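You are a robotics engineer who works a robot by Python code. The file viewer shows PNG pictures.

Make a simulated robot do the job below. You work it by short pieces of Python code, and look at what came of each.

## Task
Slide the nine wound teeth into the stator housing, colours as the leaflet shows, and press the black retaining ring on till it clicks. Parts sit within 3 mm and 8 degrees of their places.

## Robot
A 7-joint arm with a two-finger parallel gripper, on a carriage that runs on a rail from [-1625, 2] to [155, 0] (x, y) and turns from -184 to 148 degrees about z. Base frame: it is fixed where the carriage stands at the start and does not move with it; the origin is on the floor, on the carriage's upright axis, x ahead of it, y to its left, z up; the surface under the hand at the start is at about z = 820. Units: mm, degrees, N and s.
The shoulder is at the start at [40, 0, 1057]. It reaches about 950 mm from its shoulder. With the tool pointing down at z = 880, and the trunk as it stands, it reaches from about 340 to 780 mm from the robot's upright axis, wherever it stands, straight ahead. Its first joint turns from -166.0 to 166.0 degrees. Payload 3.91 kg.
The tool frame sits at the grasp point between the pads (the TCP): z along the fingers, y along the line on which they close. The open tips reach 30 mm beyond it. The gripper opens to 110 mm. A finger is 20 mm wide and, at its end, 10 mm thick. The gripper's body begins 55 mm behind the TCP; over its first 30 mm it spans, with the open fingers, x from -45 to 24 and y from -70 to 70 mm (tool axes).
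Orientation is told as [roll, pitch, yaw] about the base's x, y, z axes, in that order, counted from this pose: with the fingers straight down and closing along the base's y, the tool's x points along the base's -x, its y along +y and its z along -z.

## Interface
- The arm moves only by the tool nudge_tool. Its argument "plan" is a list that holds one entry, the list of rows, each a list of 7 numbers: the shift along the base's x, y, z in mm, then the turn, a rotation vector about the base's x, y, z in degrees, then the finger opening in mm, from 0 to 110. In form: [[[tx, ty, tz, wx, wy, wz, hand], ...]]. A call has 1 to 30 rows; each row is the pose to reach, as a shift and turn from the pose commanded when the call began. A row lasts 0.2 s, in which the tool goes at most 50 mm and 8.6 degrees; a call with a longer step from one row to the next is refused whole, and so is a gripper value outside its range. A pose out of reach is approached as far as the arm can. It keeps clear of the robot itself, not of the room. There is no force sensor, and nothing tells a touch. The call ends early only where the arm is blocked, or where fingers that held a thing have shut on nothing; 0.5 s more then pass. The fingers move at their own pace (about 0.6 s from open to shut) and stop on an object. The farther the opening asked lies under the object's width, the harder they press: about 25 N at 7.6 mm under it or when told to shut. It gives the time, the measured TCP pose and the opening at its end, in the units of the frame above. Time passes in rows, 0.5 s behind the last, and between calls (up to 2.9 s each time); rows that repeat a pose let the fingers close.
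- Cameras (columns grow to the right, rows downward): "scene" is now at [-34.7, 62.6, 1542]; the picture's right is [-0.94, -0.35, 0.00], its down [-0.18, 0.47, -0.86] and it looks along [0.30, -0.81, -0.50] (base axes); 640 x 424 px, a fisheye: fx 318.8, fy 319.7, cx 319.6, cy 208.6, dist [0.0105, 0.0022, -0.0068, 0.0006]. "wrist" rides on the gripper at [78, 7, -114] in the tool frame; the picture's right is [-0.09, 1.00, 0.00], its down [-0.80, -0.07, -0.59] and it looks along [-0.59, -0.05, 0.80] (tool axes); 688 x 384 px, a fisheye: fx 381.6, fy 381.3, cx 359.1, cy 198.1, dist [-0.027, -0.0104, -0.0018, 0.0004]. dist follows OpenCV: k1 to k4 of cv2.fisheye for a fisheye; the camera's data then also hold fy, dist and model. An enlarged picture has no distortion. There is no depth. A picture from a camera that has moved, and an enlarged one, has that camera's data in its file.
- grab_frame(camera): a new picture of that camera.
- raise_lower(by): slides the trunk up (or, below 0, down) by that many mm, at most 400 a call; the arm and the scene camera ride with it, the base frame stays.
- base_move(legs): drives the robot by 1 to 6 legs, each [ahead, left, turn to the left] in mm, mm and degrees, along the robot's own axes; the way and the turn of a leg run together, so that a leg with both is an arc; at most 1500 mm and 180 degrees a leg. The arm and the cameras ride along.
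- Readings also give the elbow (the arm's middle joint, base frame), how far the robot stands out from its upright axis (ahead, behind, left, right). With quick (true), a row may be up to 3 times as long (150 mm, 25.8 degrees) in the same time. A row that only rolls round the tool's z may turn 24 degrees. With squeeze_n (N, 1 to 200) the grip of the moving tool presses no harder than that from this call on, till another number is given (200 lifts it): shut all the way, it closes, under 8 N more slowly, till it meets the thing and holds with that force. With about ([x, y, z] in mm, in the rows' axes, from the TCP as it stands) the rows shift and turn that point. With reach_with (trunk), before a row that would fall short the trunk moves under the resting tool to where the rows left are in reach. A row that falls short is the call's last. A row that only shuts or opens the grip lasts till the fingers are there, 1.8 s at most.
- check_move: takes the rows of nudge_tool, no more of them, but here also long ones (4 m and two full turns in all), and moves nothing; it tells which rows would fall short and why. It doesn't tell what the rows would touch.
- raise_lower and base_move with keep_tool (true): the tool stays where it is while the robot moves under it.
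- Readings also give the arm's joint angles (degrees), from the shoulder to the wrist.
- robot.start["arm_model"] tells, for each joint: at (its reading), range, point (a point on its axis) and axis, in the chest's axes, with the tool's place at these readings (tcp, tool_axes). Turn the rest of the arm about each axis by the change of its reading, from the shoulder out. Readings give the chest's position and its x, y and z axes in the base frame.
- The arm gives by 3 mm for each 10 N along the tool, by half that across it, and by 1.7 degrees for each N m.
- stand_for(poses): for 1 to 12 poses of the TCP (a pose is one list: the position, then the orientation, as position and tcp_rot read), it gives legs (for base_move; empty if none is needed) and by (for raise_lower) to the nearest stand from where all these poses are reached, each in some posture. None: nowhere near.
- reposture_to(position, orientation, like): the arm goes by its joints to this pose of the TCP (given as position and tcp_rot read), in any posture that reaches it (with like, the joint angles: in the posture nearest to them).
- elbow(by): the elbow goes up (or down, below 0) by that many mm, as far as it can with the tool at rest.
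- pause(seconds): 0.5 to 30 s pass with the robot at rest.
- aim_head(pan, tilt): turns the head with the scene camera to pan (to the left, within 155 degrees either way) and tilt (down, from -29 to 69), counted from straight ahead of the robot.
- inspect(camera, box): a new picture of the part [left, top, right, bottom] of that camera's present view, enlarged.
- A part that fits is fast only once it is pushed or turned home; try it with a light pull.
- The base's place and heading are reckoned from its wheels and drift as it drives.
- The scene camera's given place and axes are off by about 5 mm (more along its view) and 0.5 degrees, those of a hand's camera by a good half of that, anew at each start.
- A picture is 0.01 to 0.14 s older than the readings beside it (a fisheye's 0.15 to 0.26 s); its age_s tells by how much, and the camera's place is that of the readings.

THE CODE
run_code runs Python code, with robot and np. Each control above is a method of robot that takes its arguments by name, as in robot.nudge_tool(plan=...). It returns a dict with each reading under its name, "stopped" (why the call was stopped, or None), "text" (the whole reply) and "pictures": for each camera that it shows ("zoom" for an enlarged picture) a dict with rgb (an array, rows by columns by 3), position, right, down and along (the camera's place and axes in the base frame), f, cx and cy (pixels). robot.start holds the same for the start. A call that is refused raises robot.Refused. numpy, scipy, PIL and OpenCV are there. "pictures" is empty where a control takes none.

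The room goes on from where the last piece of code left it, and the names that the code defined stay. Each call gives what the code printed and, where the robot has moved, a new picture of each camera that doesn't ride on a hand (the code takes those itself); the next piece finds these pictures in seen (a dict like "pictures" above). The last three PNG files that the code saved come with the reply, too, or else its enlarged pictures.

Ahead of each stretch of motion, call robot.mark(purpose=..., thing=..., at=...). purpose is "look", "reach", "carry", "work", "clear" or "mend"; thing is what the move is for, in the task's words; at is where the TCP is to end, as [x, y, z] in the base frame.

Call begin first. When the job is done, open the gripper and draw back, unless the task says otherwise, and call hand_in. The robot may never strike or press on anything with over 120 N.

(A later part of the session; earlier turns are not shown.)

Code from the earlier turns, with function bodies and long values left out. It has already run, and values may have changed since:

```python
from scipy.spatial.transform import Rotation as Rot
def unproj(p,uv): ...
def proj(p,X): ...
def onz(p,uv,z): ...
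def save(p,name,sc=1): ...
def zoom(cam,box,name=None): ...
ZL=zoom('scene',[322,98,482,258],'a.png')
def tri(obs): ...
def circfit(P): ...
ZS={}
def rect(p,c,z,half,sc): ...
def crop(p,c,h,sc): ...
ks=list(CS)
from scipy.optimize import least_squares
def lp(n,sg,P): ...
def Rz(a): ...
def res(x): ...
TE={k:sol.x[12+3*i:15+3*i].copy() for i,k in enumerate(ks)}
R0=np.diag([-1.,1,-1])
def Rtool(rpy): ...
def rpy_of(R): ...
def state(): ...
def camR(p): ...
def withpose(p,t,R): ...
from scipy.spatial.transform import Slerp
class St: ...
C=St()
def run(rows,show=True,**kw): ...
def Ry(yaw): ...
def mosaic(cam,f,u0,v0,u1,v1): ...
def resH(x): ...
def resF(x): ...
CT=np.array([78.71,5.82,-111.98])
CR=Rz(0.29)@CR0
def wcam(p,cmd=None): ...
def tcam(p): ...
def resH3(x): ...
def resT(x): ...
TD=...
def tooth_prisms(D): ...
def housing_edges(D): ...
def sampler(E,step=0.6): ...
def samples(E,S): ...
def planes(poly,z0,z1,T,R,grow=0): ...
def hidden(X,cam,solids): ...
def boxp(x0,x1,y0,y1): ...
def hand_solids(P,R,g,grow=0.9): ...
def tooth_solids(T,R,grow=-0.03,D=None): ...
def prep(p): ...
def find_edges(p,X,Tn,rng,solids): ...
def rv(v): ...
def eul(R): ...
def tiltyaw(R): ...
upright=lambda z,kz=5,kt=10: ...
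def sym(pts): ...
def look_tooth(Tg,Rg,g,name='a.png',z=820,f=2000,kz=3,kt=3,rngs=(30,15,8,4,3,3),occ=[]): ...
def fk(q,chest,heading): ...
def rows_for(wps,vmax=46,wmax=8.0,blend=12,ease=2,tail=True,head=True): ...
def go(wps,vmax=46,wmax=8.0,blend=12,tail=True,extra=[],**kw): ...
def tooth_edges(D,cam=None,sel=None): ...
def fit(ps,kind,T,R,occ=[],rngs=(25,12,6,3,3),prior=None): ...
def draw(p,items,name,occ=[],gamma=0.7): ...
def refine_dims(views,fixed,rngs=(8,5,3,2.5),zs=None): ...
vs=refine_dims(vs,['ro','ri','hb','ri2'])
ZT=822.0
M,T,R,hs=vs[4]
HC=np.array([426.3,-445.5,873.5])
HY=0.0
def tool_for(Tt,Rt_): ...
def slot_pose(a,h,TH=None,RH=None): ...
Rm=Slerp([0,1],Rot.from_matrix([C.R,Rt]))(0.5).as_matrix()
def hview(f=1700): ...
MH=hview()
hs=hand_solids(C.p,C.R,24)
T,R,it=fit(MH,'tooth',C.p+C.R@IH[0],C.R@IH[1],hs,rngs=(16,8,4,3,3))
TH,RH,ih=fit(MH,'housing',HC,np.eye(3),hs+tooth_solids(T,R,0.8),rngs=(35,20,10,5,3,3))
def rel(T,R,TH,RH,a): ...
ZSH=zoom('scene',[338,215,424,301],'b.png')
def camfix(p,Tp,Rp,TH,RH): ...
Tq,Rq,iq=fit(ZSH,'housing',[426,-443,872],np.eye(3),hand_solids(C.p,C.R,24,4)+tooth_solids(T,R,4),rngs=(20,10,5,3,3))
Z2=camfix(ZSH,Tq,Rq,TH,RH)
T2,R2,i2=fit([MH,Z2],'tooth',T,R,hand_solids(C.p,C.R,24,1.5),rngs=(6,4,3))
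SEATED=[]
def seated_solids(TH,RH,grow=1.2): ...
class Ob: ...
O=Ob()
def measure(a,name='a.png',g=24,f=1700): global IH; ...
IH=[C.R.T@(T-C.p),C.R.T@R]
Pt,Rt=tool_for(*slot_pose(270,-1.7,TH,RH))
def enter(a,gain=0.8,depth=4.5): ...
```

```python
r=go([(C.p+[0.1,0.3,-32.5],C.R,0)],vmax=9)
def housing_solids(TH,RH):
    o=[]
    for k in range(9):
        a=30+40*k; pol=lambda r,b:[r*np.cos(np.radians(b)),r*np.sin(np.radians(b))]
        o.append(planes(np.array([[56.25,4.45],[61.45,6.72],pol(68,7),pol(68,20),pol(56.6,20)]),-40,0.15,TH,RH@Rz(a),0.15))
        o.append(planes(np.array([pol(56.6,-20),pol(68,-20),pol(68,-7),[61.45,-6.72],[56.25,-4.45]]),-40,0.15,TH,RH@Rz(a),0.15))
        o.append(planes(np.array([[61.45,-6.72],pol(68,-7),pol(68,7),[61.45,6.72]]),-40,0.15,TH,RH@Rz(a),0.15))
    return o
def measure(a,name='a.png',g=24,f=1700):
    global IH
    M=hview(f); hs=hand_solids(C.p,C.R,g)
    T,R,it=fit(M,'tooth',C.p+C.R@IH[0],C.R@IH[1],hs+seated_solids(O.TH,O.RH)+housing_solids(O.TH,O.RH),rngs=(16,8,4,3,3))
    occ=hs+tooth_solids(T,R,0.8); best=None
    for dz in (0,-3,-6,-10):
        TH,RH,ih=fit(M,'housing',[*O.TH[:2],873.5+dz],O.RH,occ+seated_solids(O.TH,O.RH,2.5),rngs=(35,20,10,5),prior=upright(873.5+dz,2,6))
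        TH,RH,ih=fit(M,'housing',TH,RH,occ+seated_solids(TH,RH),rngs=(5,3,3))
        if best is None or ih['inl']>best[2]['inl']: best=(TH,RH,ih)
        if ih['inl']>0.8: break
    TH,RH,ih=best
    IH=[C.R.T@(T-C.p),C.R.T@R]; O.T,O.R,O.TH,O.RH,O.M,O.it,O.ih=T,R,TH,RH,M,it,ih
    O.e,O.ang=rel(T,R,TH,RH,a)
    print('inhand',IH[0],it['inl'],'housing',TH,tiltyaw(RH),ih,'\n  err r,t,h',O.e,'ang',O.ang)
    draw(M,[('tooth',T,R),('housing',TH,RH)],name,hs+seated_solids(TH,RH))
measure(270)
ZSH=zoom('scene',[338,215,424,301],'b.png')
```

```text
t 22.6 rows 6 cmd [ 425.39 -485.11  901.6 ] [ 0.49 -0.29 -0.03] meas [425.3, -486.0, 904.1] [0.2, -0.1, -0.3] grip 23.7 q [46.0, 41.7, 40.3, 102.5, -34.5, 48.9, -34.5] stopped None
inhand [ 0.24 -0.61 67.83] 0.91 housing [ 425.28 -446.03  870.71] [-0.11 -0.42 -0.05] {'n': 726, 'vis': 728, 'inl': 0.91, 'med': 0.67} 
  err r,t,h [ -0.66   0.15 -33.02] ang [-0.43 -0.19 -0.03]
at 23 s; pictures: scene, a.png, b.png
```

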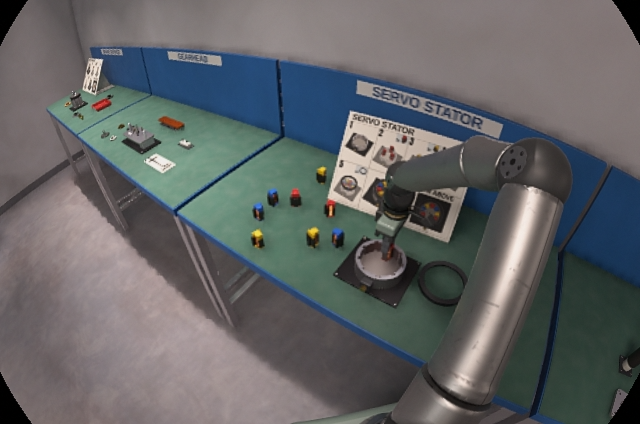

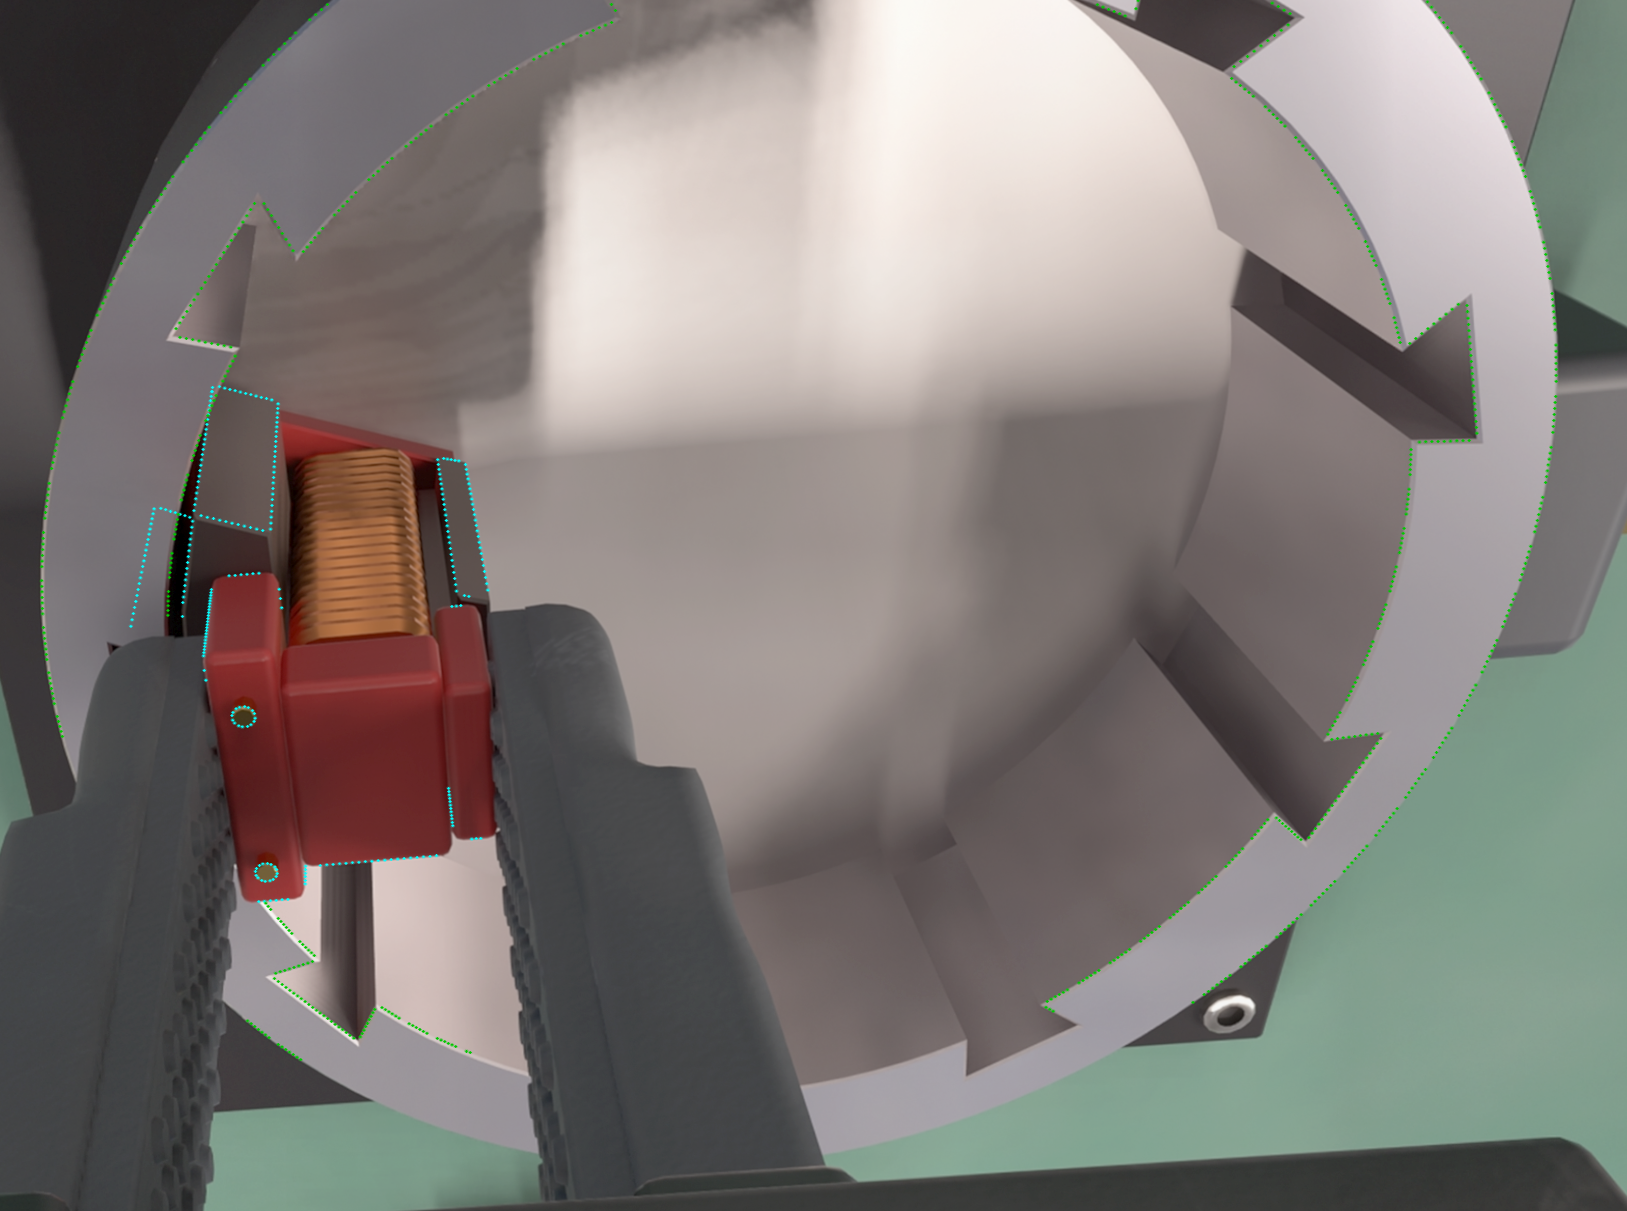

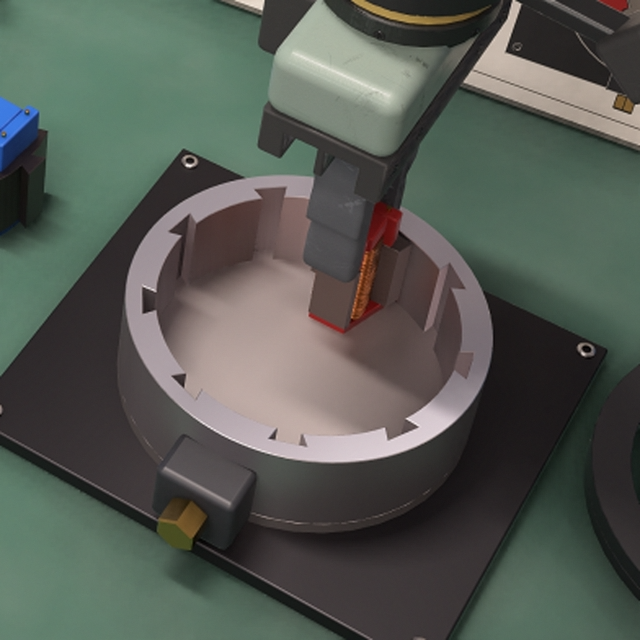

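```python
def resL(x):
    o=np.array([x[0],x[1],x[6]]);u=Rz(x[2])@[-1,0,0];w=Rz(x[2])@[0,-np.sin(np.radians(x[3])),np.cos(np.radians(x[3]))]
    X=np.array([o,o+u*x[4],o+w*x[5],o+u*x[4]+w*x[5]]); resL.X=X
    return np.r_[(proj(ZL,X)-[[18,410],[469,567],[101,93],[605,209]]).ravel(),10*(x[6]-828)]
sl_=least_squares(resL,[707,-612,6,20,420,297,828]); resL(sl_.x); print(sl_.x,sl_.fun); LEAF=resL.X+[2,-5.5,-3.8]; print(LEAF)
TP={}
for k in ks:
    T_,R_,i_=fit(ZS[k],'tooth',np.r_[TE[k][:2],820],Rz(TE[k][2]),[],prior=upright(820,50,20),rngs=(8,5,3)); TP[k]=np.r_[T_[:2]+[-1,-3],tiltyaw(R_)[2]]; print(k,TP[k])
def chk(wps):
    rows=[[float(x) for x in (*(np.array(w[0])-C.p),*np.degrees(Rot.from_matrix(w[1]@C.R.T).as_rotvec()),w[2])] for w in wps]
    print(robot.check_move(plan=[rows])['text'])
chk([(C.p+[0,0,35],C.R,40),((657,-560,925),Ry(-65),44),((657,-560,890),Ry(-65),44)])
```

```text
[ 706.97 -609.96    6.02   30.4   422.97  300.98  828.  ] [-0.03 -0.15 -0.42 -0.03 -0.07  0.63  0.47 -0.38  0.  ]
[[ 708.97 -615.46  824.2 ]
 [ 288.33 -659.8   824.2 ]
 [ 724.93 -766.93 1083.8 ]
 [ 304.3  -811.27 1083.8 ]]
R1 [ 551.7  -382.05 -123.92]
R2 [ 657.27 -559.73   25.  ]
R3 [ 782.84 -538.22  128.66]
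Y1 [ 630.77 -427.65   74.8 ]
Y2 [ 755.47 -327.99  -13.69]
Y3 [ 780.95 -692.1    90.14]
B1 [ 574.69 -465.02  175.88]
B2 [ 833.5  -415.84  -23.36]
B3 [ 844.76 -497.57   72.37]
every row is in reach
at 23 s; pictures: scene
```

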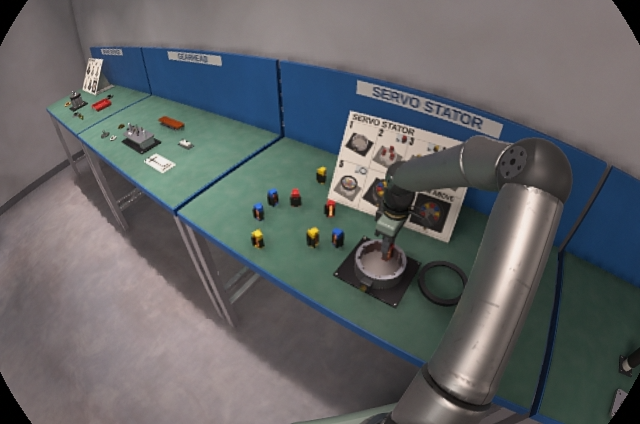

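```python
def look_tooth(Tg,Rg,g,name='a.png',f=2000,kt=2,occ=[],mg=0.06):
    cam=dict(position=C.p+C.R@CT,right=(C.R@CR)[:,0],down=(C.R@CR)[:,1],along=(C.R@CR)[:,2],f=1,cx=0,cy=0)
    E=tooth_edges(TD); X=Tg+np.array([e[0] for e in E])@Rg.T; uv=proj(cam,X); lo=uv.min(0)-mg; hi=uv.max(0)+mg
    M=wcam(mosaic('wrist',f,lo[0],max(lo[1],-0.56),hi[0],hi[1])); hs=hand_solids(C.p,C.R,g)+occ
    best=None
    for d in ([0,0],[3,0],[-3,0],[0,3],[0,-3],[5,5],[5,-5],[-5,5],[-5,-5]):
        T,R,info=fit(M,'tooth',Tg+np.r_[d,0],Rg,hs,prior=upright(Tg[2],4,6),rngs=(30,15,8))
        T,R,info=fit(M,'tooth',T,R,hs,prior=upright(Tg[2],0.2,kt),rngs=(8,4,3,3))
        if best is None or info['inl']>best[2]['inl']: best=(T,R,info)
        if info['inl']>0.85: break
    T,R,info=best; O.M=M
    draw(M,[('tooth',T,R)],name,hs); print('tooth',T,tiltyaw(R),info,'cap top in tool',C.R.T@(T+R@[0,0,53.2]-C.p))
    return T,R,info
def Rmix(A,B,t): return Slerp([0,1],Rot.from_matrix([A,B]))(t).as_matrix()
def release(a,thing):
    robot.mark(purpose='clear',thing=thing,at=[float(C.p[0]),float(C.p[1]),932])
    dz=932-C.p[2]
    run([[0,0,1.5,0,0,0,36],[0,0,4,0,0,0,36],[0,0,float(0.45*dz),0,0,0,38],[0,0,float(dz),0,0,0,40]]); SEATED.append(a)
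release(270,'red wound tooth')
x,y,th=TP['R2']
robot.mark(purpose='reach',thing='red wound tooth',at=[x,y,891])
Rg=Ry(th-90)
r=go([(C.p+[20,-5,10],Rmix(C.R,Rg,0.08),42),((x,y,932),Rg,46),((x,y,914),Rg,46)],blend=20)
T,R,info=look_tooth(np.array([x,y,ZT]),Rz(th),46)
```

```text
t 23.8 rows 4 cmd [ 425.39 -485.11  932.  ] [ 0.49 -0.29 -0.03] meas [424.4, -484.8, 931.8] [0.3, -0.1, -0.2] grip 39.6 q [47.2, 39.1, 42.0, 102.1, -32.1, 51.7, -36.2] stopped None
t 26.7 rows 13 cmd [ 657.27 -559.73  914.  ] [  0.   0. -65.] meas [657.2, -562.1, 913.6] [0.1, 0.1, -65.2] grip 45.5 q [10.8, 66.4, 23.9, 41.4, -22.4, 75.2, 25.0] stopped None
tooth [ 653.82 -557.78  821.34] [ 0.08  0.29 24.81] {'n': 491, 'vis': 493, 'inl': 0.96, 'med': 0.32} cap top in tool [ 3.44 -2.12 39.46]
at 27 s; pictures: scene, a.png
```

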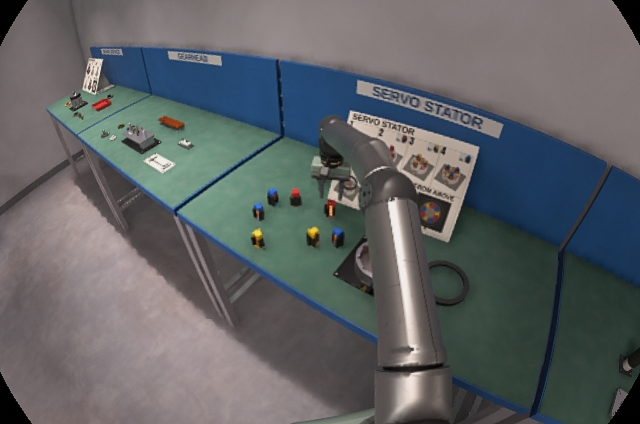

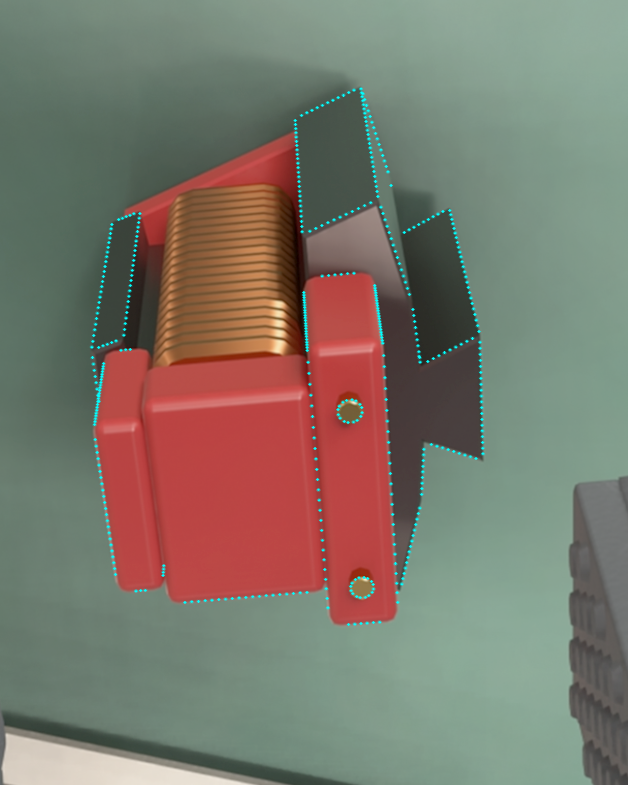

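```python
def grasp(T,R,s_):
    global IH
    th=tiltyaw(R)[2]; Rg=Ry(th-90*s_); c=T+R@[0,0,47]
    r=go([((c[0],c[1],906),Rg,42),((c[0],c[1],ZT+69.5),Rg,34)],blend=4,vmax=12,extra=[0])
    T2,R2,info=look_tooth(np.array([T[0],T[1],ZT]),R,24,'b.png',kt=0.3)
    IH=[C.R.T@(T2-C.p),C.R.T@R2]
    assert 21<r['grip_width']<26.5 and info['inl']>0.75
def carry(a,thing,via=None,zc=966):
    Pt,Rt=tool_for(*slot_pose(a,3.5)); print('hover',Pt,rpy_of(Rt))
    robot.mark(purpose='carry',thing=thing,at=[float(Pt[0]),float(Pt[1]),float(Pt[2]-40)])
    h=Pt[2]-(HC[2]+3.5); d=Pt-C.p; d[2]=0; L=np.linalg.norm(d)
    wps=[(C.p+[0,0,20],C.R,0),(np.r_[(C.p+d*min(0.25,35/L))[:2],892+h],Rmix(C.R,Rt,0.2),0)]
    if via is not None: wps.append((np.r_[via,904+h],Rmix(C.R,Rt,0.6),0))
    wps+=[(np.r_[Pt[:2],904+h],Rt,0),(Pt,Rt,0)]
    go(wps,blend=18)
    O.TH,O.RH=HC.copy(),np.eye(3); measure(a)
HC=np.array([425.4,-445.5,873.5])
grasp(T,R,1)
carry(30,'red wound tooth')
```

```text
t 28.0 rows 5 cmd [ 653.89 -557.54  891.5 ] [  0.     0.   -65.19] meas [654.9, -558.1, 892.4] [0.1, 0.1, -65.2] grip 23.4 q [11.4, 66.6, 23.5, 44.9, -22.5, 71.8, 25.5] stopped None
tooth [ 654.24 -558.49  822.66] [-0.2   0.1  24.79] {'n': 314, 'vis': 316, 'inl': 0.96, 'med': 0.32} cap top in tool [-0.85 -0.21 15.64]
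hover [ 459.86 -424.68  945.85] [ -0.14   0.17 -59.97]
t 30.6 rows 12 cmd [ 459.86 -424.68  945.85] [ -0.14   0.17 -59.97] meas [461.7, -426.2, 945.9] [-0.1, 0.3, -60.2] grip 23.4 q [33.1, 30.2, 30.1, 108.0, -20.1, 47.5, 22.3] stopped None
inhand [-1.01  0.01 68.84] 0.93 housing [ 424.52 -447.15  872.84] [-0.12  0.6   0.09] {'n': 737, 'vis': 766, 'inl': 0.79, 'med': 0.68} 
  err r,t,h [1.65 0.82 7.88] ang [-0.19 -0.61 -0.07]
at 31 s; pictures: scene, b.png, a.png
```

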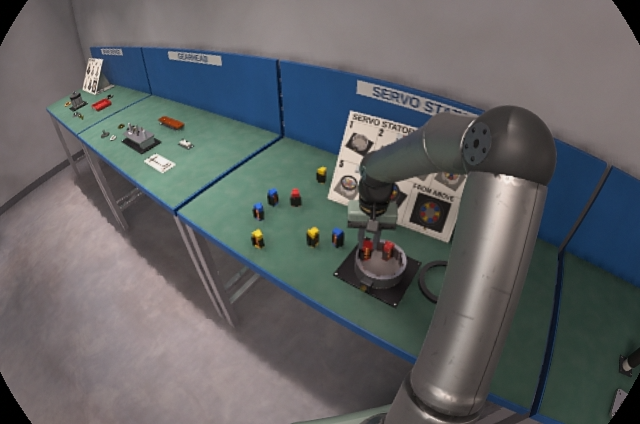

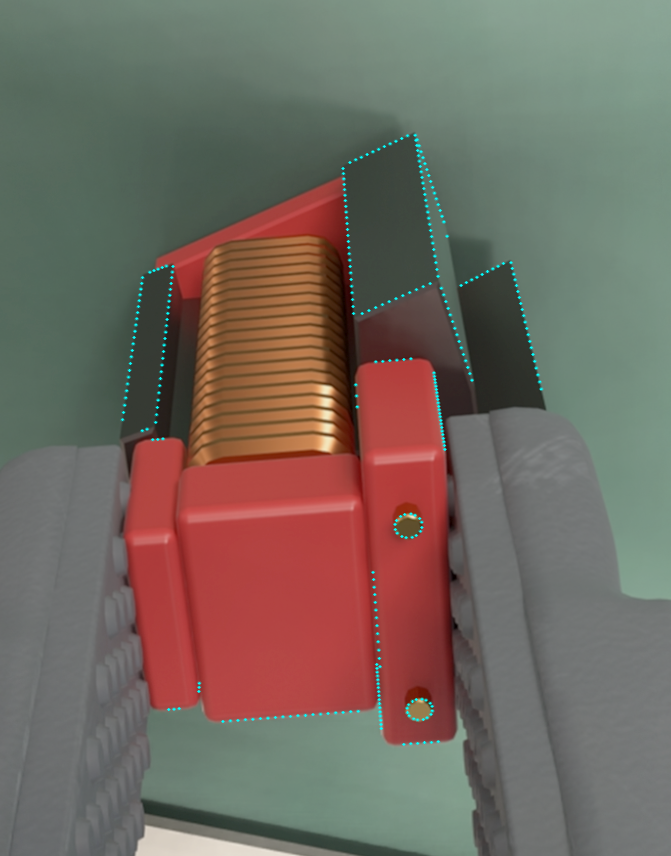

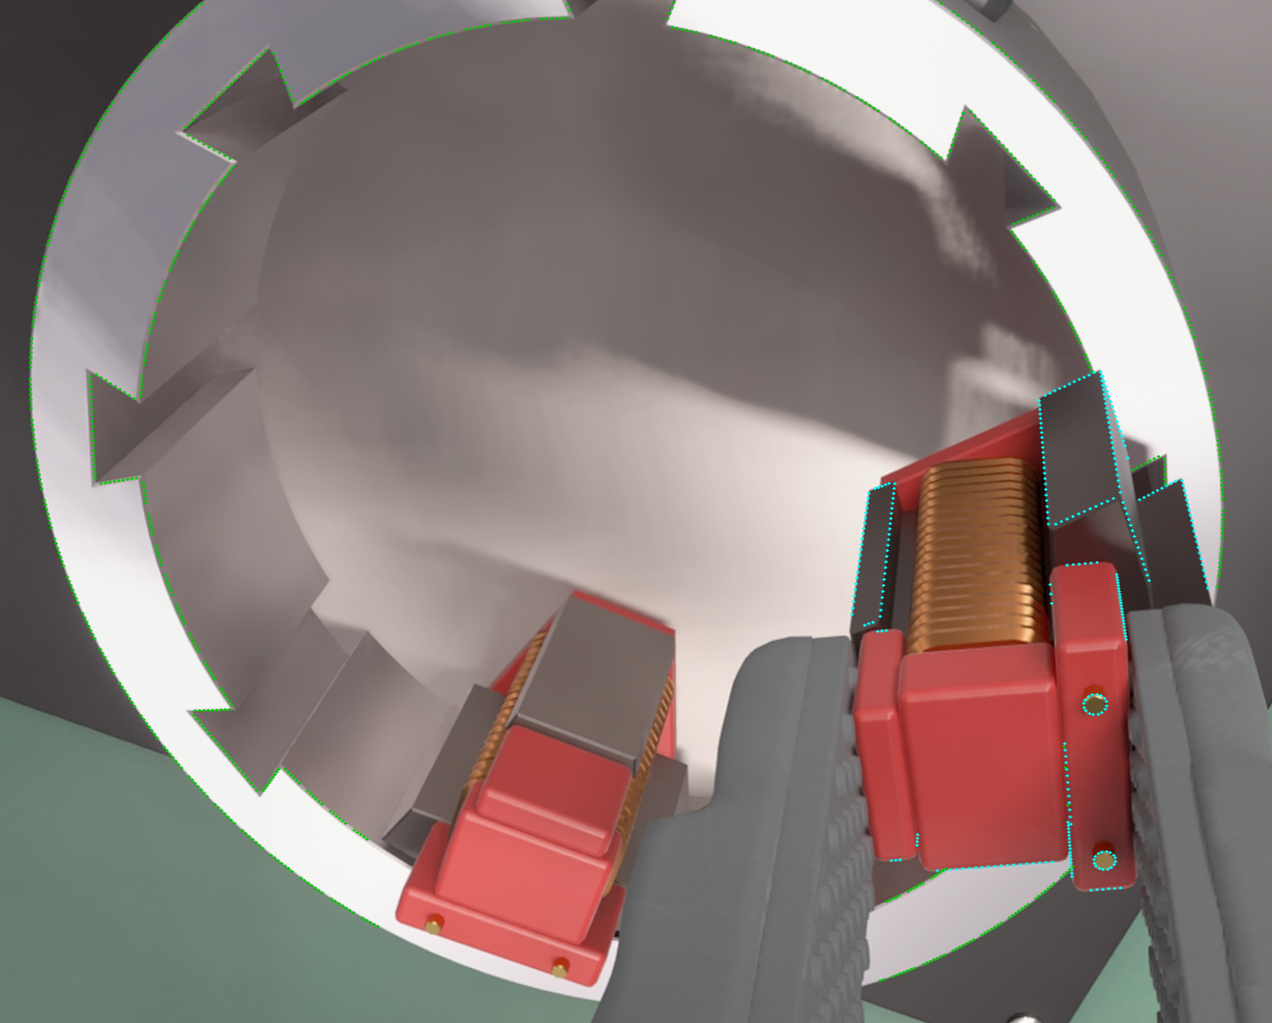

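```python
def align(a,h=1.5):
    Pt,Rt=tool_for(*slot_pose(a,h-3.5,O.TH,O.RH)); 
    w=np.degrees(Rot.from_matrix(Rt@C.R.T).as_rotvec()); 
    if np.linalg.norm(w[:2])<1: w[:2]*=0.5
    Rt=rv(w)@C.R; Tt,Rs_=slot_pose(a,h-3.5,O.TH,O.RH); dl=np.array([18.5,0,3.5])
    d=Tt+Rs_@(dl-[0.1,0,0])-Rt@(IH[0]+IH[1]@dl)-C.p
    d[2]+=np.clip(HC[2]-O.TH[2],-1,2)*0.7
    run([[float(x) for x in (d[0]*k,d[1]*k,d[2]*kz,*(w*k),C.g)] for k,kz in((0.9,0.35),(1,0.8),(1,0.97),(1,1))]); measure(a)
def enter(a,gain=0.7,depth=5):
    F=O.RH@Rz(a); c=-gain*(F@[O.e[0]+0.1,O.e[1],0]); h=O.e[2]
    rows=[[*(c+[0,0,-0.3*h]),0,0,0,C.g],[*(c+[0,0,-h-1.5]),0,0,0,C.g],[*(c+[0,0,-h-depth+0.5]),0,0,0,C.g],[*(c+[0,0,-h-depth]),0,0,0,C.g]]
    run([[float(x) for x in r_] for r_ in rows]); measure(a)
    return O.e[2]<-1.2
def home(a):
    zt=HC[2]-37+(C.p-O.T)[2]-3.0
    go([(np.r_[C.p[:2],zt],C.R,C.g)],vmax=9); measure(a,'b.png')
    return O.e[2]<-32.3
def insert(a,thing):
    align(a)
    if abs(O.e[0]+0.1)>0.9 or abs(O.e[1])>0.7: align(a)
    if abs(O.e[0]+0.1)>0.9 or abs(O.e[1])>0.7 or O.ih['inl']<0.6 or O.it['inl']<0.7: print('not aligned'); return False
    robot.mark(purpose='work',thing=thing,at=[float(C.p[0]),float(C.p[1]),float(C.p[2]-36)])
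    if not enter(a): print('not entered'); return False
    return home(a)
print(insert(30,'red wound tooth'))
```

```text
t 31.6 rows 4 cmd [ 458.7  -426.    939.97] [ -0.24  -0.13 -59.9 ] meas [459.9, -426.3, 939.6] [0.0, -0.1, -60.2] grip 23.4 q [33.0, 30.6, 29.7, 108.5, -20.6, 46.1, 22.5] stopped None
inhand [-0.98  0.06 68.8 ] 0.96 housing [ 424.8  -447.05  872.72] [0.16 0.38 0.22] {'n': 741, 'vis': 786, 'inl': 0.8, 'med': 0.56} 
  err r,t,h [-0.35  0.    2.27] ang [-0.29 -0.01 -0.  ]
t 32.5 rows 4 cmd [ 458.85 -425.91  932.69] [ -0.24  -0.13 -59.9 ] meas [458.5, -428.1, 932.9] [0.0, -0.1, -60.2] grip 23.4 q [32.6, 31.2, 29.2, 108.8, -21.0, 45.2, 22.8] stopped None
inhand [-0.97  0.06 68.81] 0.95 housing [ 424.8  -446.73  871.6 ] [0.17 0.48 0.17] {'n': 755, 'vis': 802, 'inl': 0.84, 'med': 0.58} 
  err r,t,h [-0.3  -0.19 -3.82] ang [-0.37 -0.11  0.02]
t 33.7 rows 5 cmd [ 458.85 -425.91  902.3 ] [ -0.24  -0.13 -59.9 ] meas [458.7, -427.6, 905.1] [0.0, -0.1, -60.2] grip 23.4 q [31.2, 33.9, 27.4, 109.5, -22.7, 42.0, 24.2] stopped None
inhand [-0.86  0.07 68.44] 0.95 housing [ 425.33 -446.66  870.23] [0.12 0.28 0.17] {'n': 855, 'vis': 855, 'inl': 0.9, 'med': 0.45} 
  err r,t,h [ -0.67   0.17 -32.62] ang [-0.22  0.14 -0.11]
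True
at 34 s; pictures: scene, a.png, b.png
```

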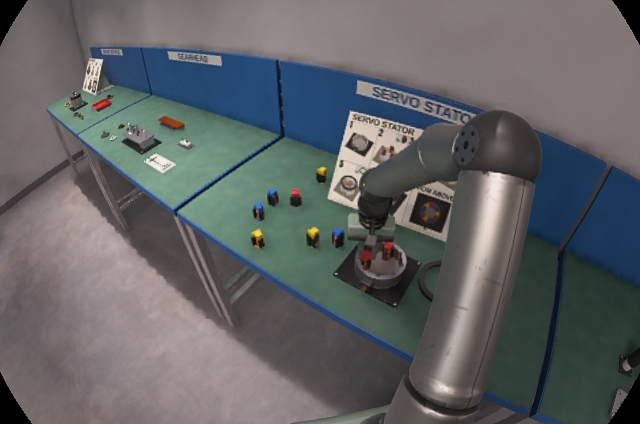

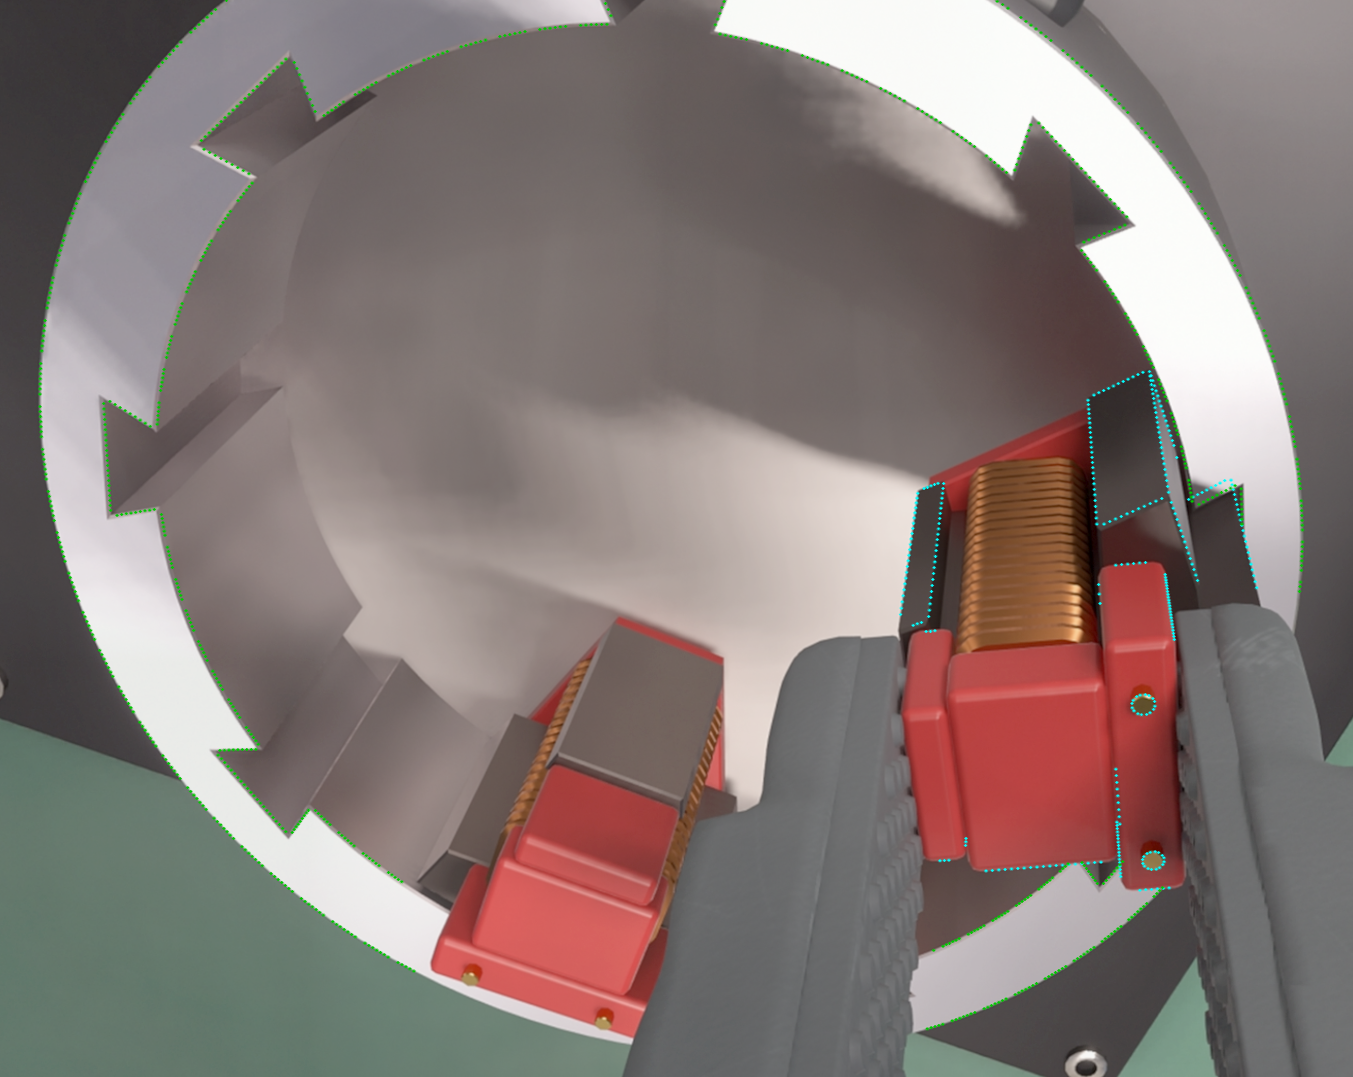

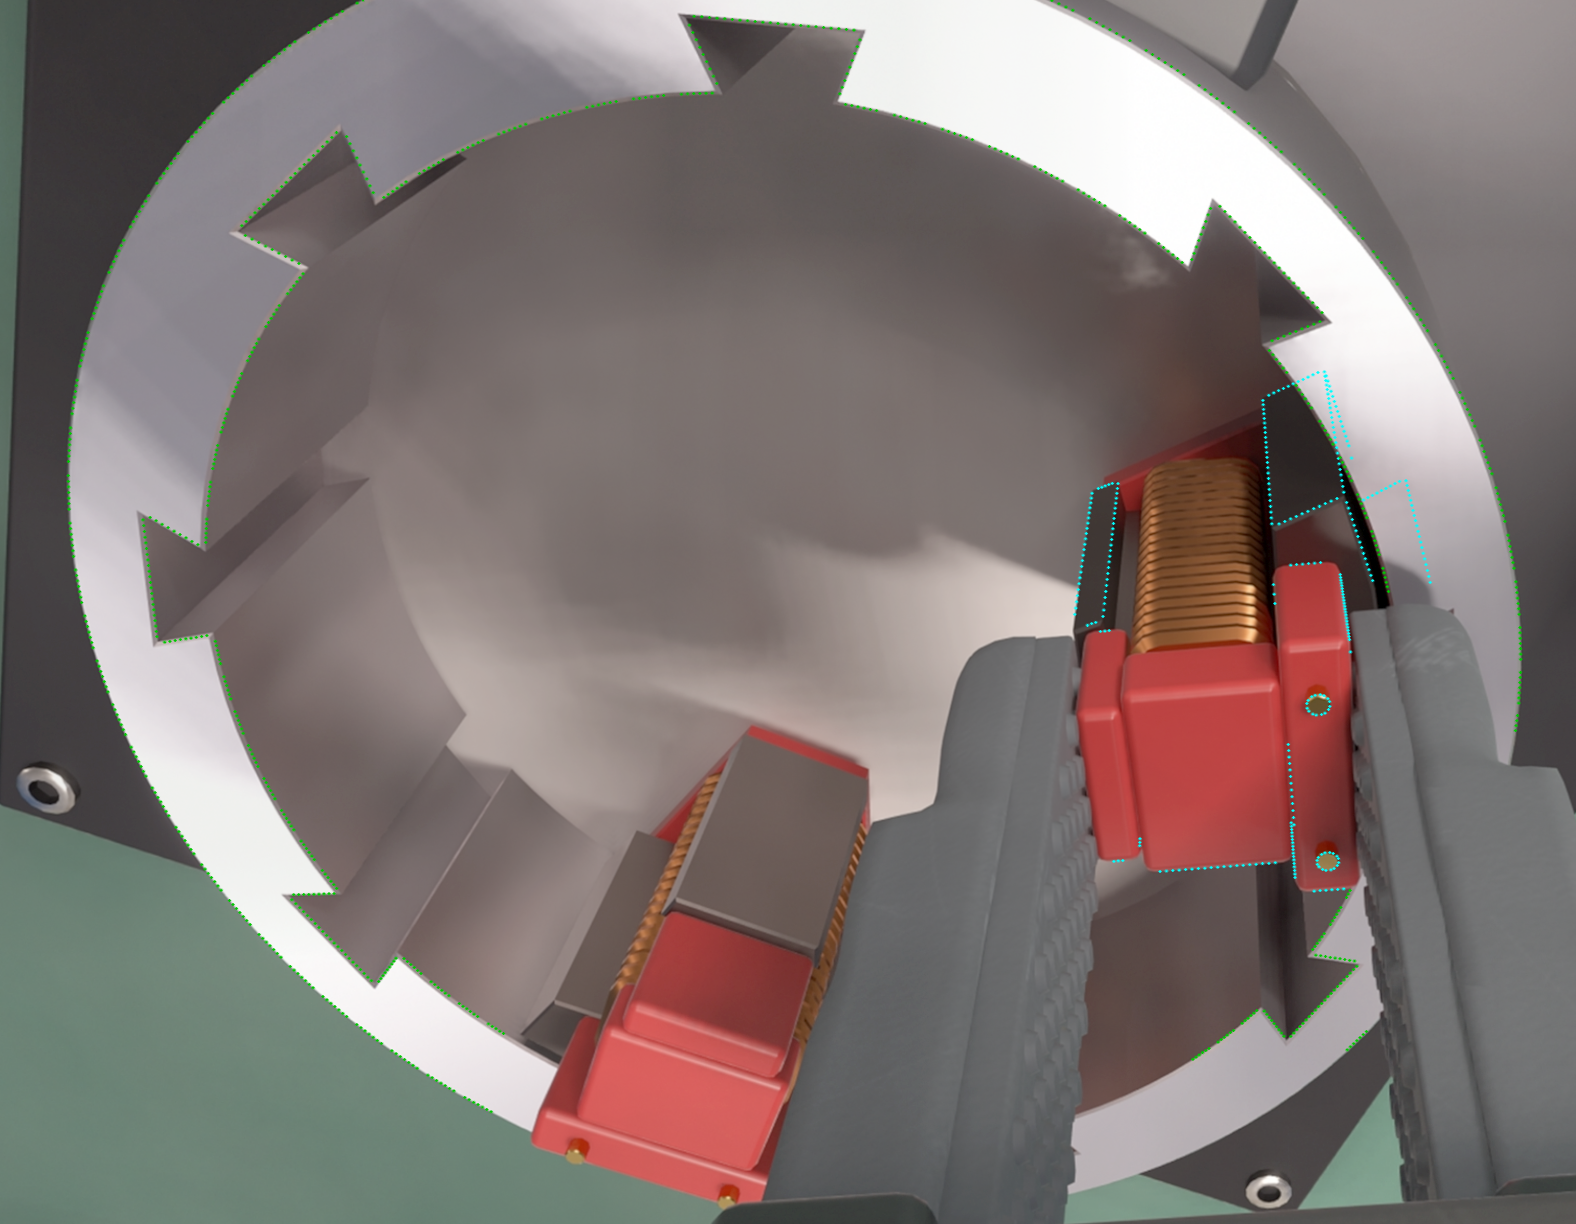

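```python
T1,R1_,i1=fit(O.M,'tooth',*slot_pose(270,-36.5,O.TH,O.RH),hand_solids(C.p,C.R,24)+housing_solids(O.TH,O.RH),rngs=(16,8,4,3)); print('first tooth',rel(T1,R1_,O.TH,O.RH,270),i1)
def side_pose(T,th,t,r=47,z=41.7,dpsi=0):
    Rg=Rtool([0,-t,th-180+dpsi]); return np.array(T,float)+Rz(th)@[r-40,0,z]-30*Rg[:,2],Rg
P3,Rg3=side_pose([780.5,-537,ZT],128.7,15); print(P3,rpy_of(Rg3))
chk([(C.p+[0,0,35],C.R,40),(P3+[0,0,40],Rg3,46),(P3,Rg3,46)])
for t,dp in ((60,8),(62,5),(64,3),(65,0)):
    P_,R_=side_pose([778.5,-691,ZT],90.1,t,43,48.6,dp); print(t,dp,P_)
    chk([(C.p+[0,0,35],C.R,40),(P_+[-30,90,40],R_,46),(P_,R_,46)])
for t in (0,3,5,7):
    R_=rv(Rz(-23.4)@[0,-t,0])@Ry(-113.4); P_=np.array([831,-415,869])-23*R_[:,2]; print('B2',t)
    chk([(C.p+[0,0,35],C.R,40),(P_+[0,0,30],R_,46),(P_,R_,46)])
```

```text
first tooth (array([ -3.52,   0.49, -28.86]), array([-0.89, -0.29,  0.2 ])) {'n': 276, 'vis': 291, 'inl': 0.87, 'med': 0.49}
[ 771.27 -525.48  892.68] [  0.  -15.  -51.3]
every row is in reach
60 8 [ 774.83 -662.28  885.6 ]
every row is in reach
62 5 [ 776.14 -661.62  884.68]
every row is in reach
64 3 [ 777.04 -661.08  883.75]
every row is in reach
65 0 [ 778.45 -660.81  883.28]
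would fall short: row 3 (row 3: the arm is stretched; short by 10.0 mm and 0.0 degrees; no clear posture reaches the last pose from here; with reach_with the robot looks for a place from which the rows are in reach)
B2 0
would fall short: row 2, 3 (row 2: the arm is stretched; short by 22.0 mm and 3.0 degrees; no clear posture reaches the last pose from here; it does with the tool turned by [-12.0, -28.0, 0.0] degrees about the base axes; with reach_with the robot looks for a place from which the rows are in reach)
B2 3
would fall short: row 2, 3 (row 2: the arm is stretched; short by 7.0 mm and 1.0 degrees; no clear posture reaches the last pose from here; it does with the tool turned by [11.0, -28.0, 1.0] degrees about the base axes; with reach_with the robot looks for a place from which the rows are in reach)
B2 5
every row is in reach
B2 7
every row is in reach
at 34 s; pictures: scene
```

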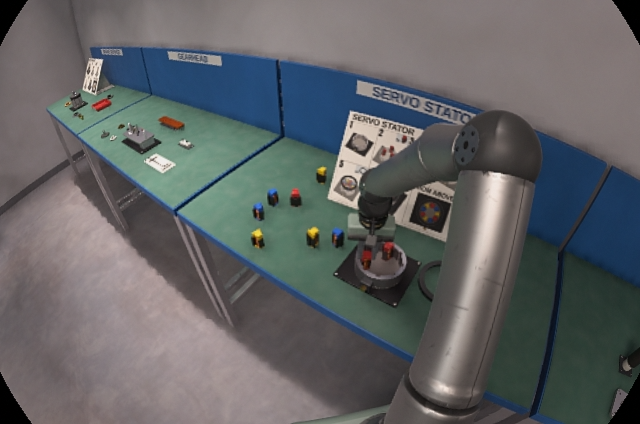

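```python
release(30,'red wound tooth')
robot.mark(purpose='reach',thing='red wound tooth',at=[float(v) for v in P3])
r=go([(C.p+[20,-6,10],Rmix(C.R,Rg3,0.06),42),(P3+[0,0,42],Rg3,50),(P3+[0,0,24],Rg3,50)],blend=20)
T,R,info=look_tooth(np.array([780.5,-537,ZT]),Rz(128.7),50)
```

```text
t 34.9 rows 4 cmd [ 458.85 -425.91  932.  ] [ -0.24  -0.13 -59.9 ] meas [459.4, -425.8, 931.4] [0.0, -0.1, -60.2] grip 39.6 q [32.2, 31.1, 28.6, 108.8, -20.6, 45.0, 22.5] stopped None
t 37.7 rows 12 cmd [ 771.27 -525.48  916.68] [  0.  -15.  -51.3] meas [771.7, -527.3, 916.8] [-0.3, -14.7, -51.5] grip 48.8 q [1.4, 68.8, 24.9, 37.4, -29.5, 63.2, 21.9] stopped None
tooth [ 779.53 -537.45  822.69] [ -0.4    0.11 128.23] {'n': 457, 'vis': 475, 'inl': 0.92, 'med': 0.37} cap top in tool [-3.16 -1.27 43.08]
at 38 s; pictures: scene, a.png
```

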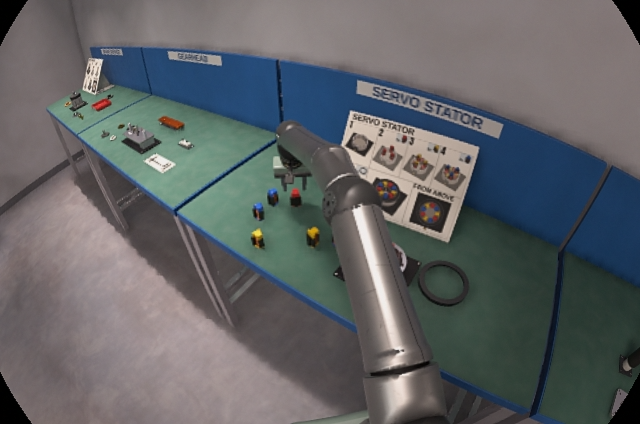

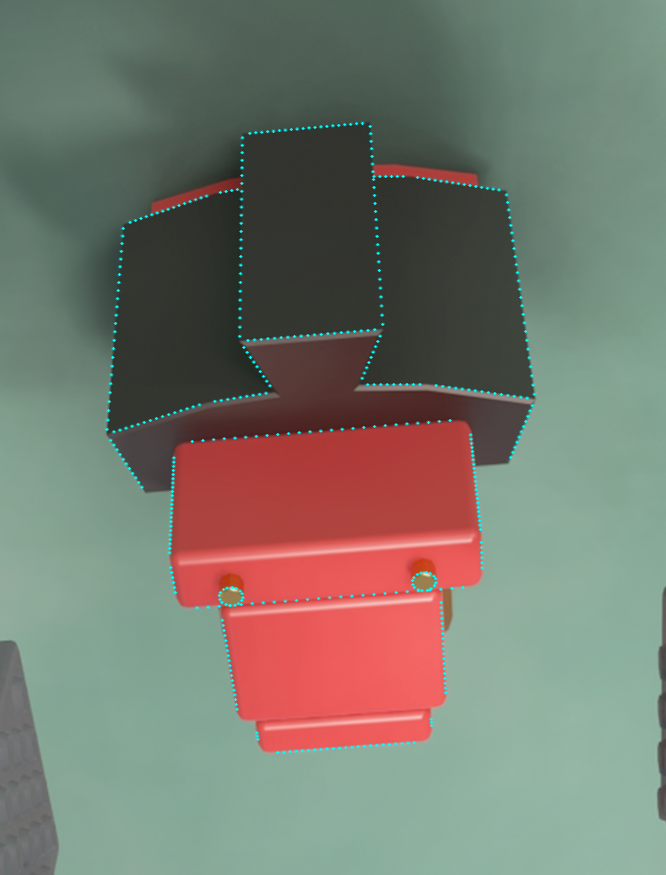

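```python
P3,Rg3=side_pose([T[0],T[1],823],tiltyaw(R)[2],15)
r=go([(P3+[0,0,15],Rg3,47),(P3,Rg3,43)],blend=4,vmax=12,extra=[0])
T2,R2,info=look_tooth(T,R,26,'b.png',kt=0.3)
IH=[C.R.T@(T2-C.p),C.R.T@R2]
```

```text
t 39.4 rows 5 cmd [ 770.4  -525.86  893.68] [  0.   -15.   -51.77] meas [770.6, -527.2, 893.6] [0.1, -15.2, -52.1] grip 25.8 q [1.6, 69.6, 24.2, 39.4, -29.6, 60.0, 23.1] stopped None
tooth [ 778.49 -536.4   822.29] [  0.07  -0.01 128.33] {'n': 381, 'vis': 399, 'inl': 0.91, 'med': 0.28} cap top in tool [-8.18 -0.11 21.02]
at 39 s; pictures: scene, b.png
```

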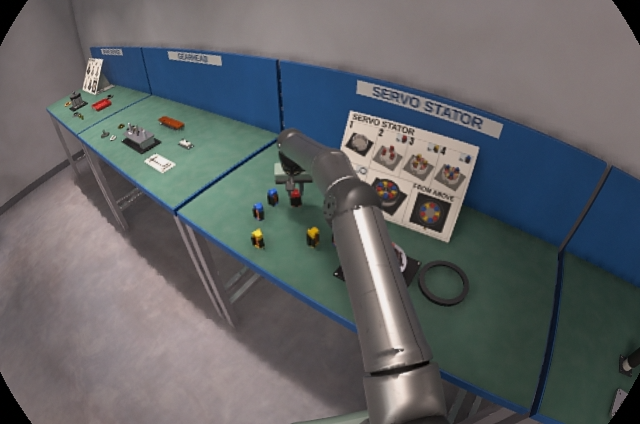

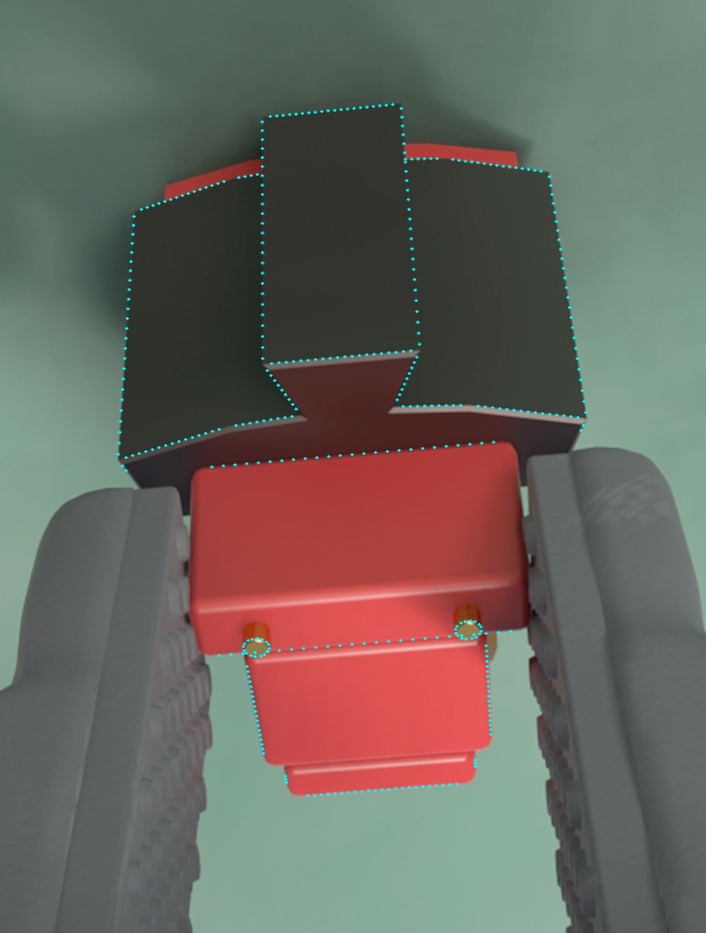

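```python
def carry(a,thing,via=None):
    Pt,Rt=tool_for(*slot_pose(a,3.5)); print('hover',Pt,rpy_of(Rt))
    robot.mark(purpose='carry',thing=thing,at=[float(Pt[0]),float(Pt[1]),float(Pt[2]-40)])
    h=Pt[2]-(HC[2]+3.5); d=Pt-C.p; d[2]=0; L=np.linalg.norm(d)
    wps=[(C.p+[0,0,20],C.R,0),(np.r_[(C.p+d*min(0.25,35/L))[:2],894+h],Rmix(C.R,Rt,0.2),0)]
    if via is not None: wps.append((np.r_[via,906+h],Rmix(C.R,Rt,0.6),0))
    wps+=[(np.r_[Pt[:2],912+h],Rt,0),(Pt,Rt,0)]
    go(wps,blend=14)
    O.TH,O.RH=HC.copy(),np.eye(3); measure(a)
HC=np.array([425.1,-446.0,873.3])
carry(150,'red wound tooth')
def scene_check(a):
    Z=zoom('scene',[338,215,424,301]); Z['rs']=0.5
    off=np.array([423.5,-439.9,877.3])-O.TH
    Z=withpose(Z,Z['position']-off,camR(Z))
    occ=hand_solids(C.p,C.R,24,3)+[planes(boxp(20,115,-15,30),-160,-90,C.p,C.R,3)]+seated_solids(O.TH,O.RH,2)
    Tq,Rq,iq=fit(Z,'housing',O.TH,np.eye(3),occ+tooth_solids(O.T,O.R,2),rngs=(20,10,5,3,3))
    Z2=camfix(Z,Tq,Rq,O.TH,O.RH); Z2['occ']=occ+housing_solids(O.TH,O.RH)
    T2,R2,i2=fit([O.M,Z2],'tooth',O.T,O.R,hand_solids(C.p,C.R,24)+seated_solids(O.TH,O.RH),rngs=(6,4,3)); print('two cams',rel(T2,R2,O.TH,O.RH,a),iq,i2)
    draw(Z2,[('tooth',T2,R2),('housing',O.TH,O.RH)],'c.png',occ)
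scene_check(150)
```

```text
hover [ 378.95 -419.22  948.17] [  0.05 -15.05 -30.11]
t 42.7 rows 15 cmd [ 378.95 -419.22  948.17] [  0.05 -15.05 -30.11] meas [379.9, -420.0, 947.3] [0.0, -14.7, -30.1] grip 25.8 q [62.3, 23.7, 47.1, 125.5, -19.8, 26.8, -17.9] stopped None
inhand [ 5.72 -0.06 72.25] 0.93 housing [ 424.4  -445.26  874.23] [-0.42 -0.   -0.05] {'n': 986, 'vis': 986, 'inl': 0.93, 'med': 0.47} 
  err r,t,h [-0.89  0.25  6.57] ang [-0.39 -0.1   0.15]
two cams (array([-1.  ,  0.25,  6.42]), array([-0.44, -0.09,  0.15])) {'n': 787, 'vis': 792, 'inl': 0.99, 'med': 0.24} {'n': 656, 'vis': 666, 'inl': 0.94, 'med': 0.27}
at 43 s; pictures: scene, a.png, c.png
```

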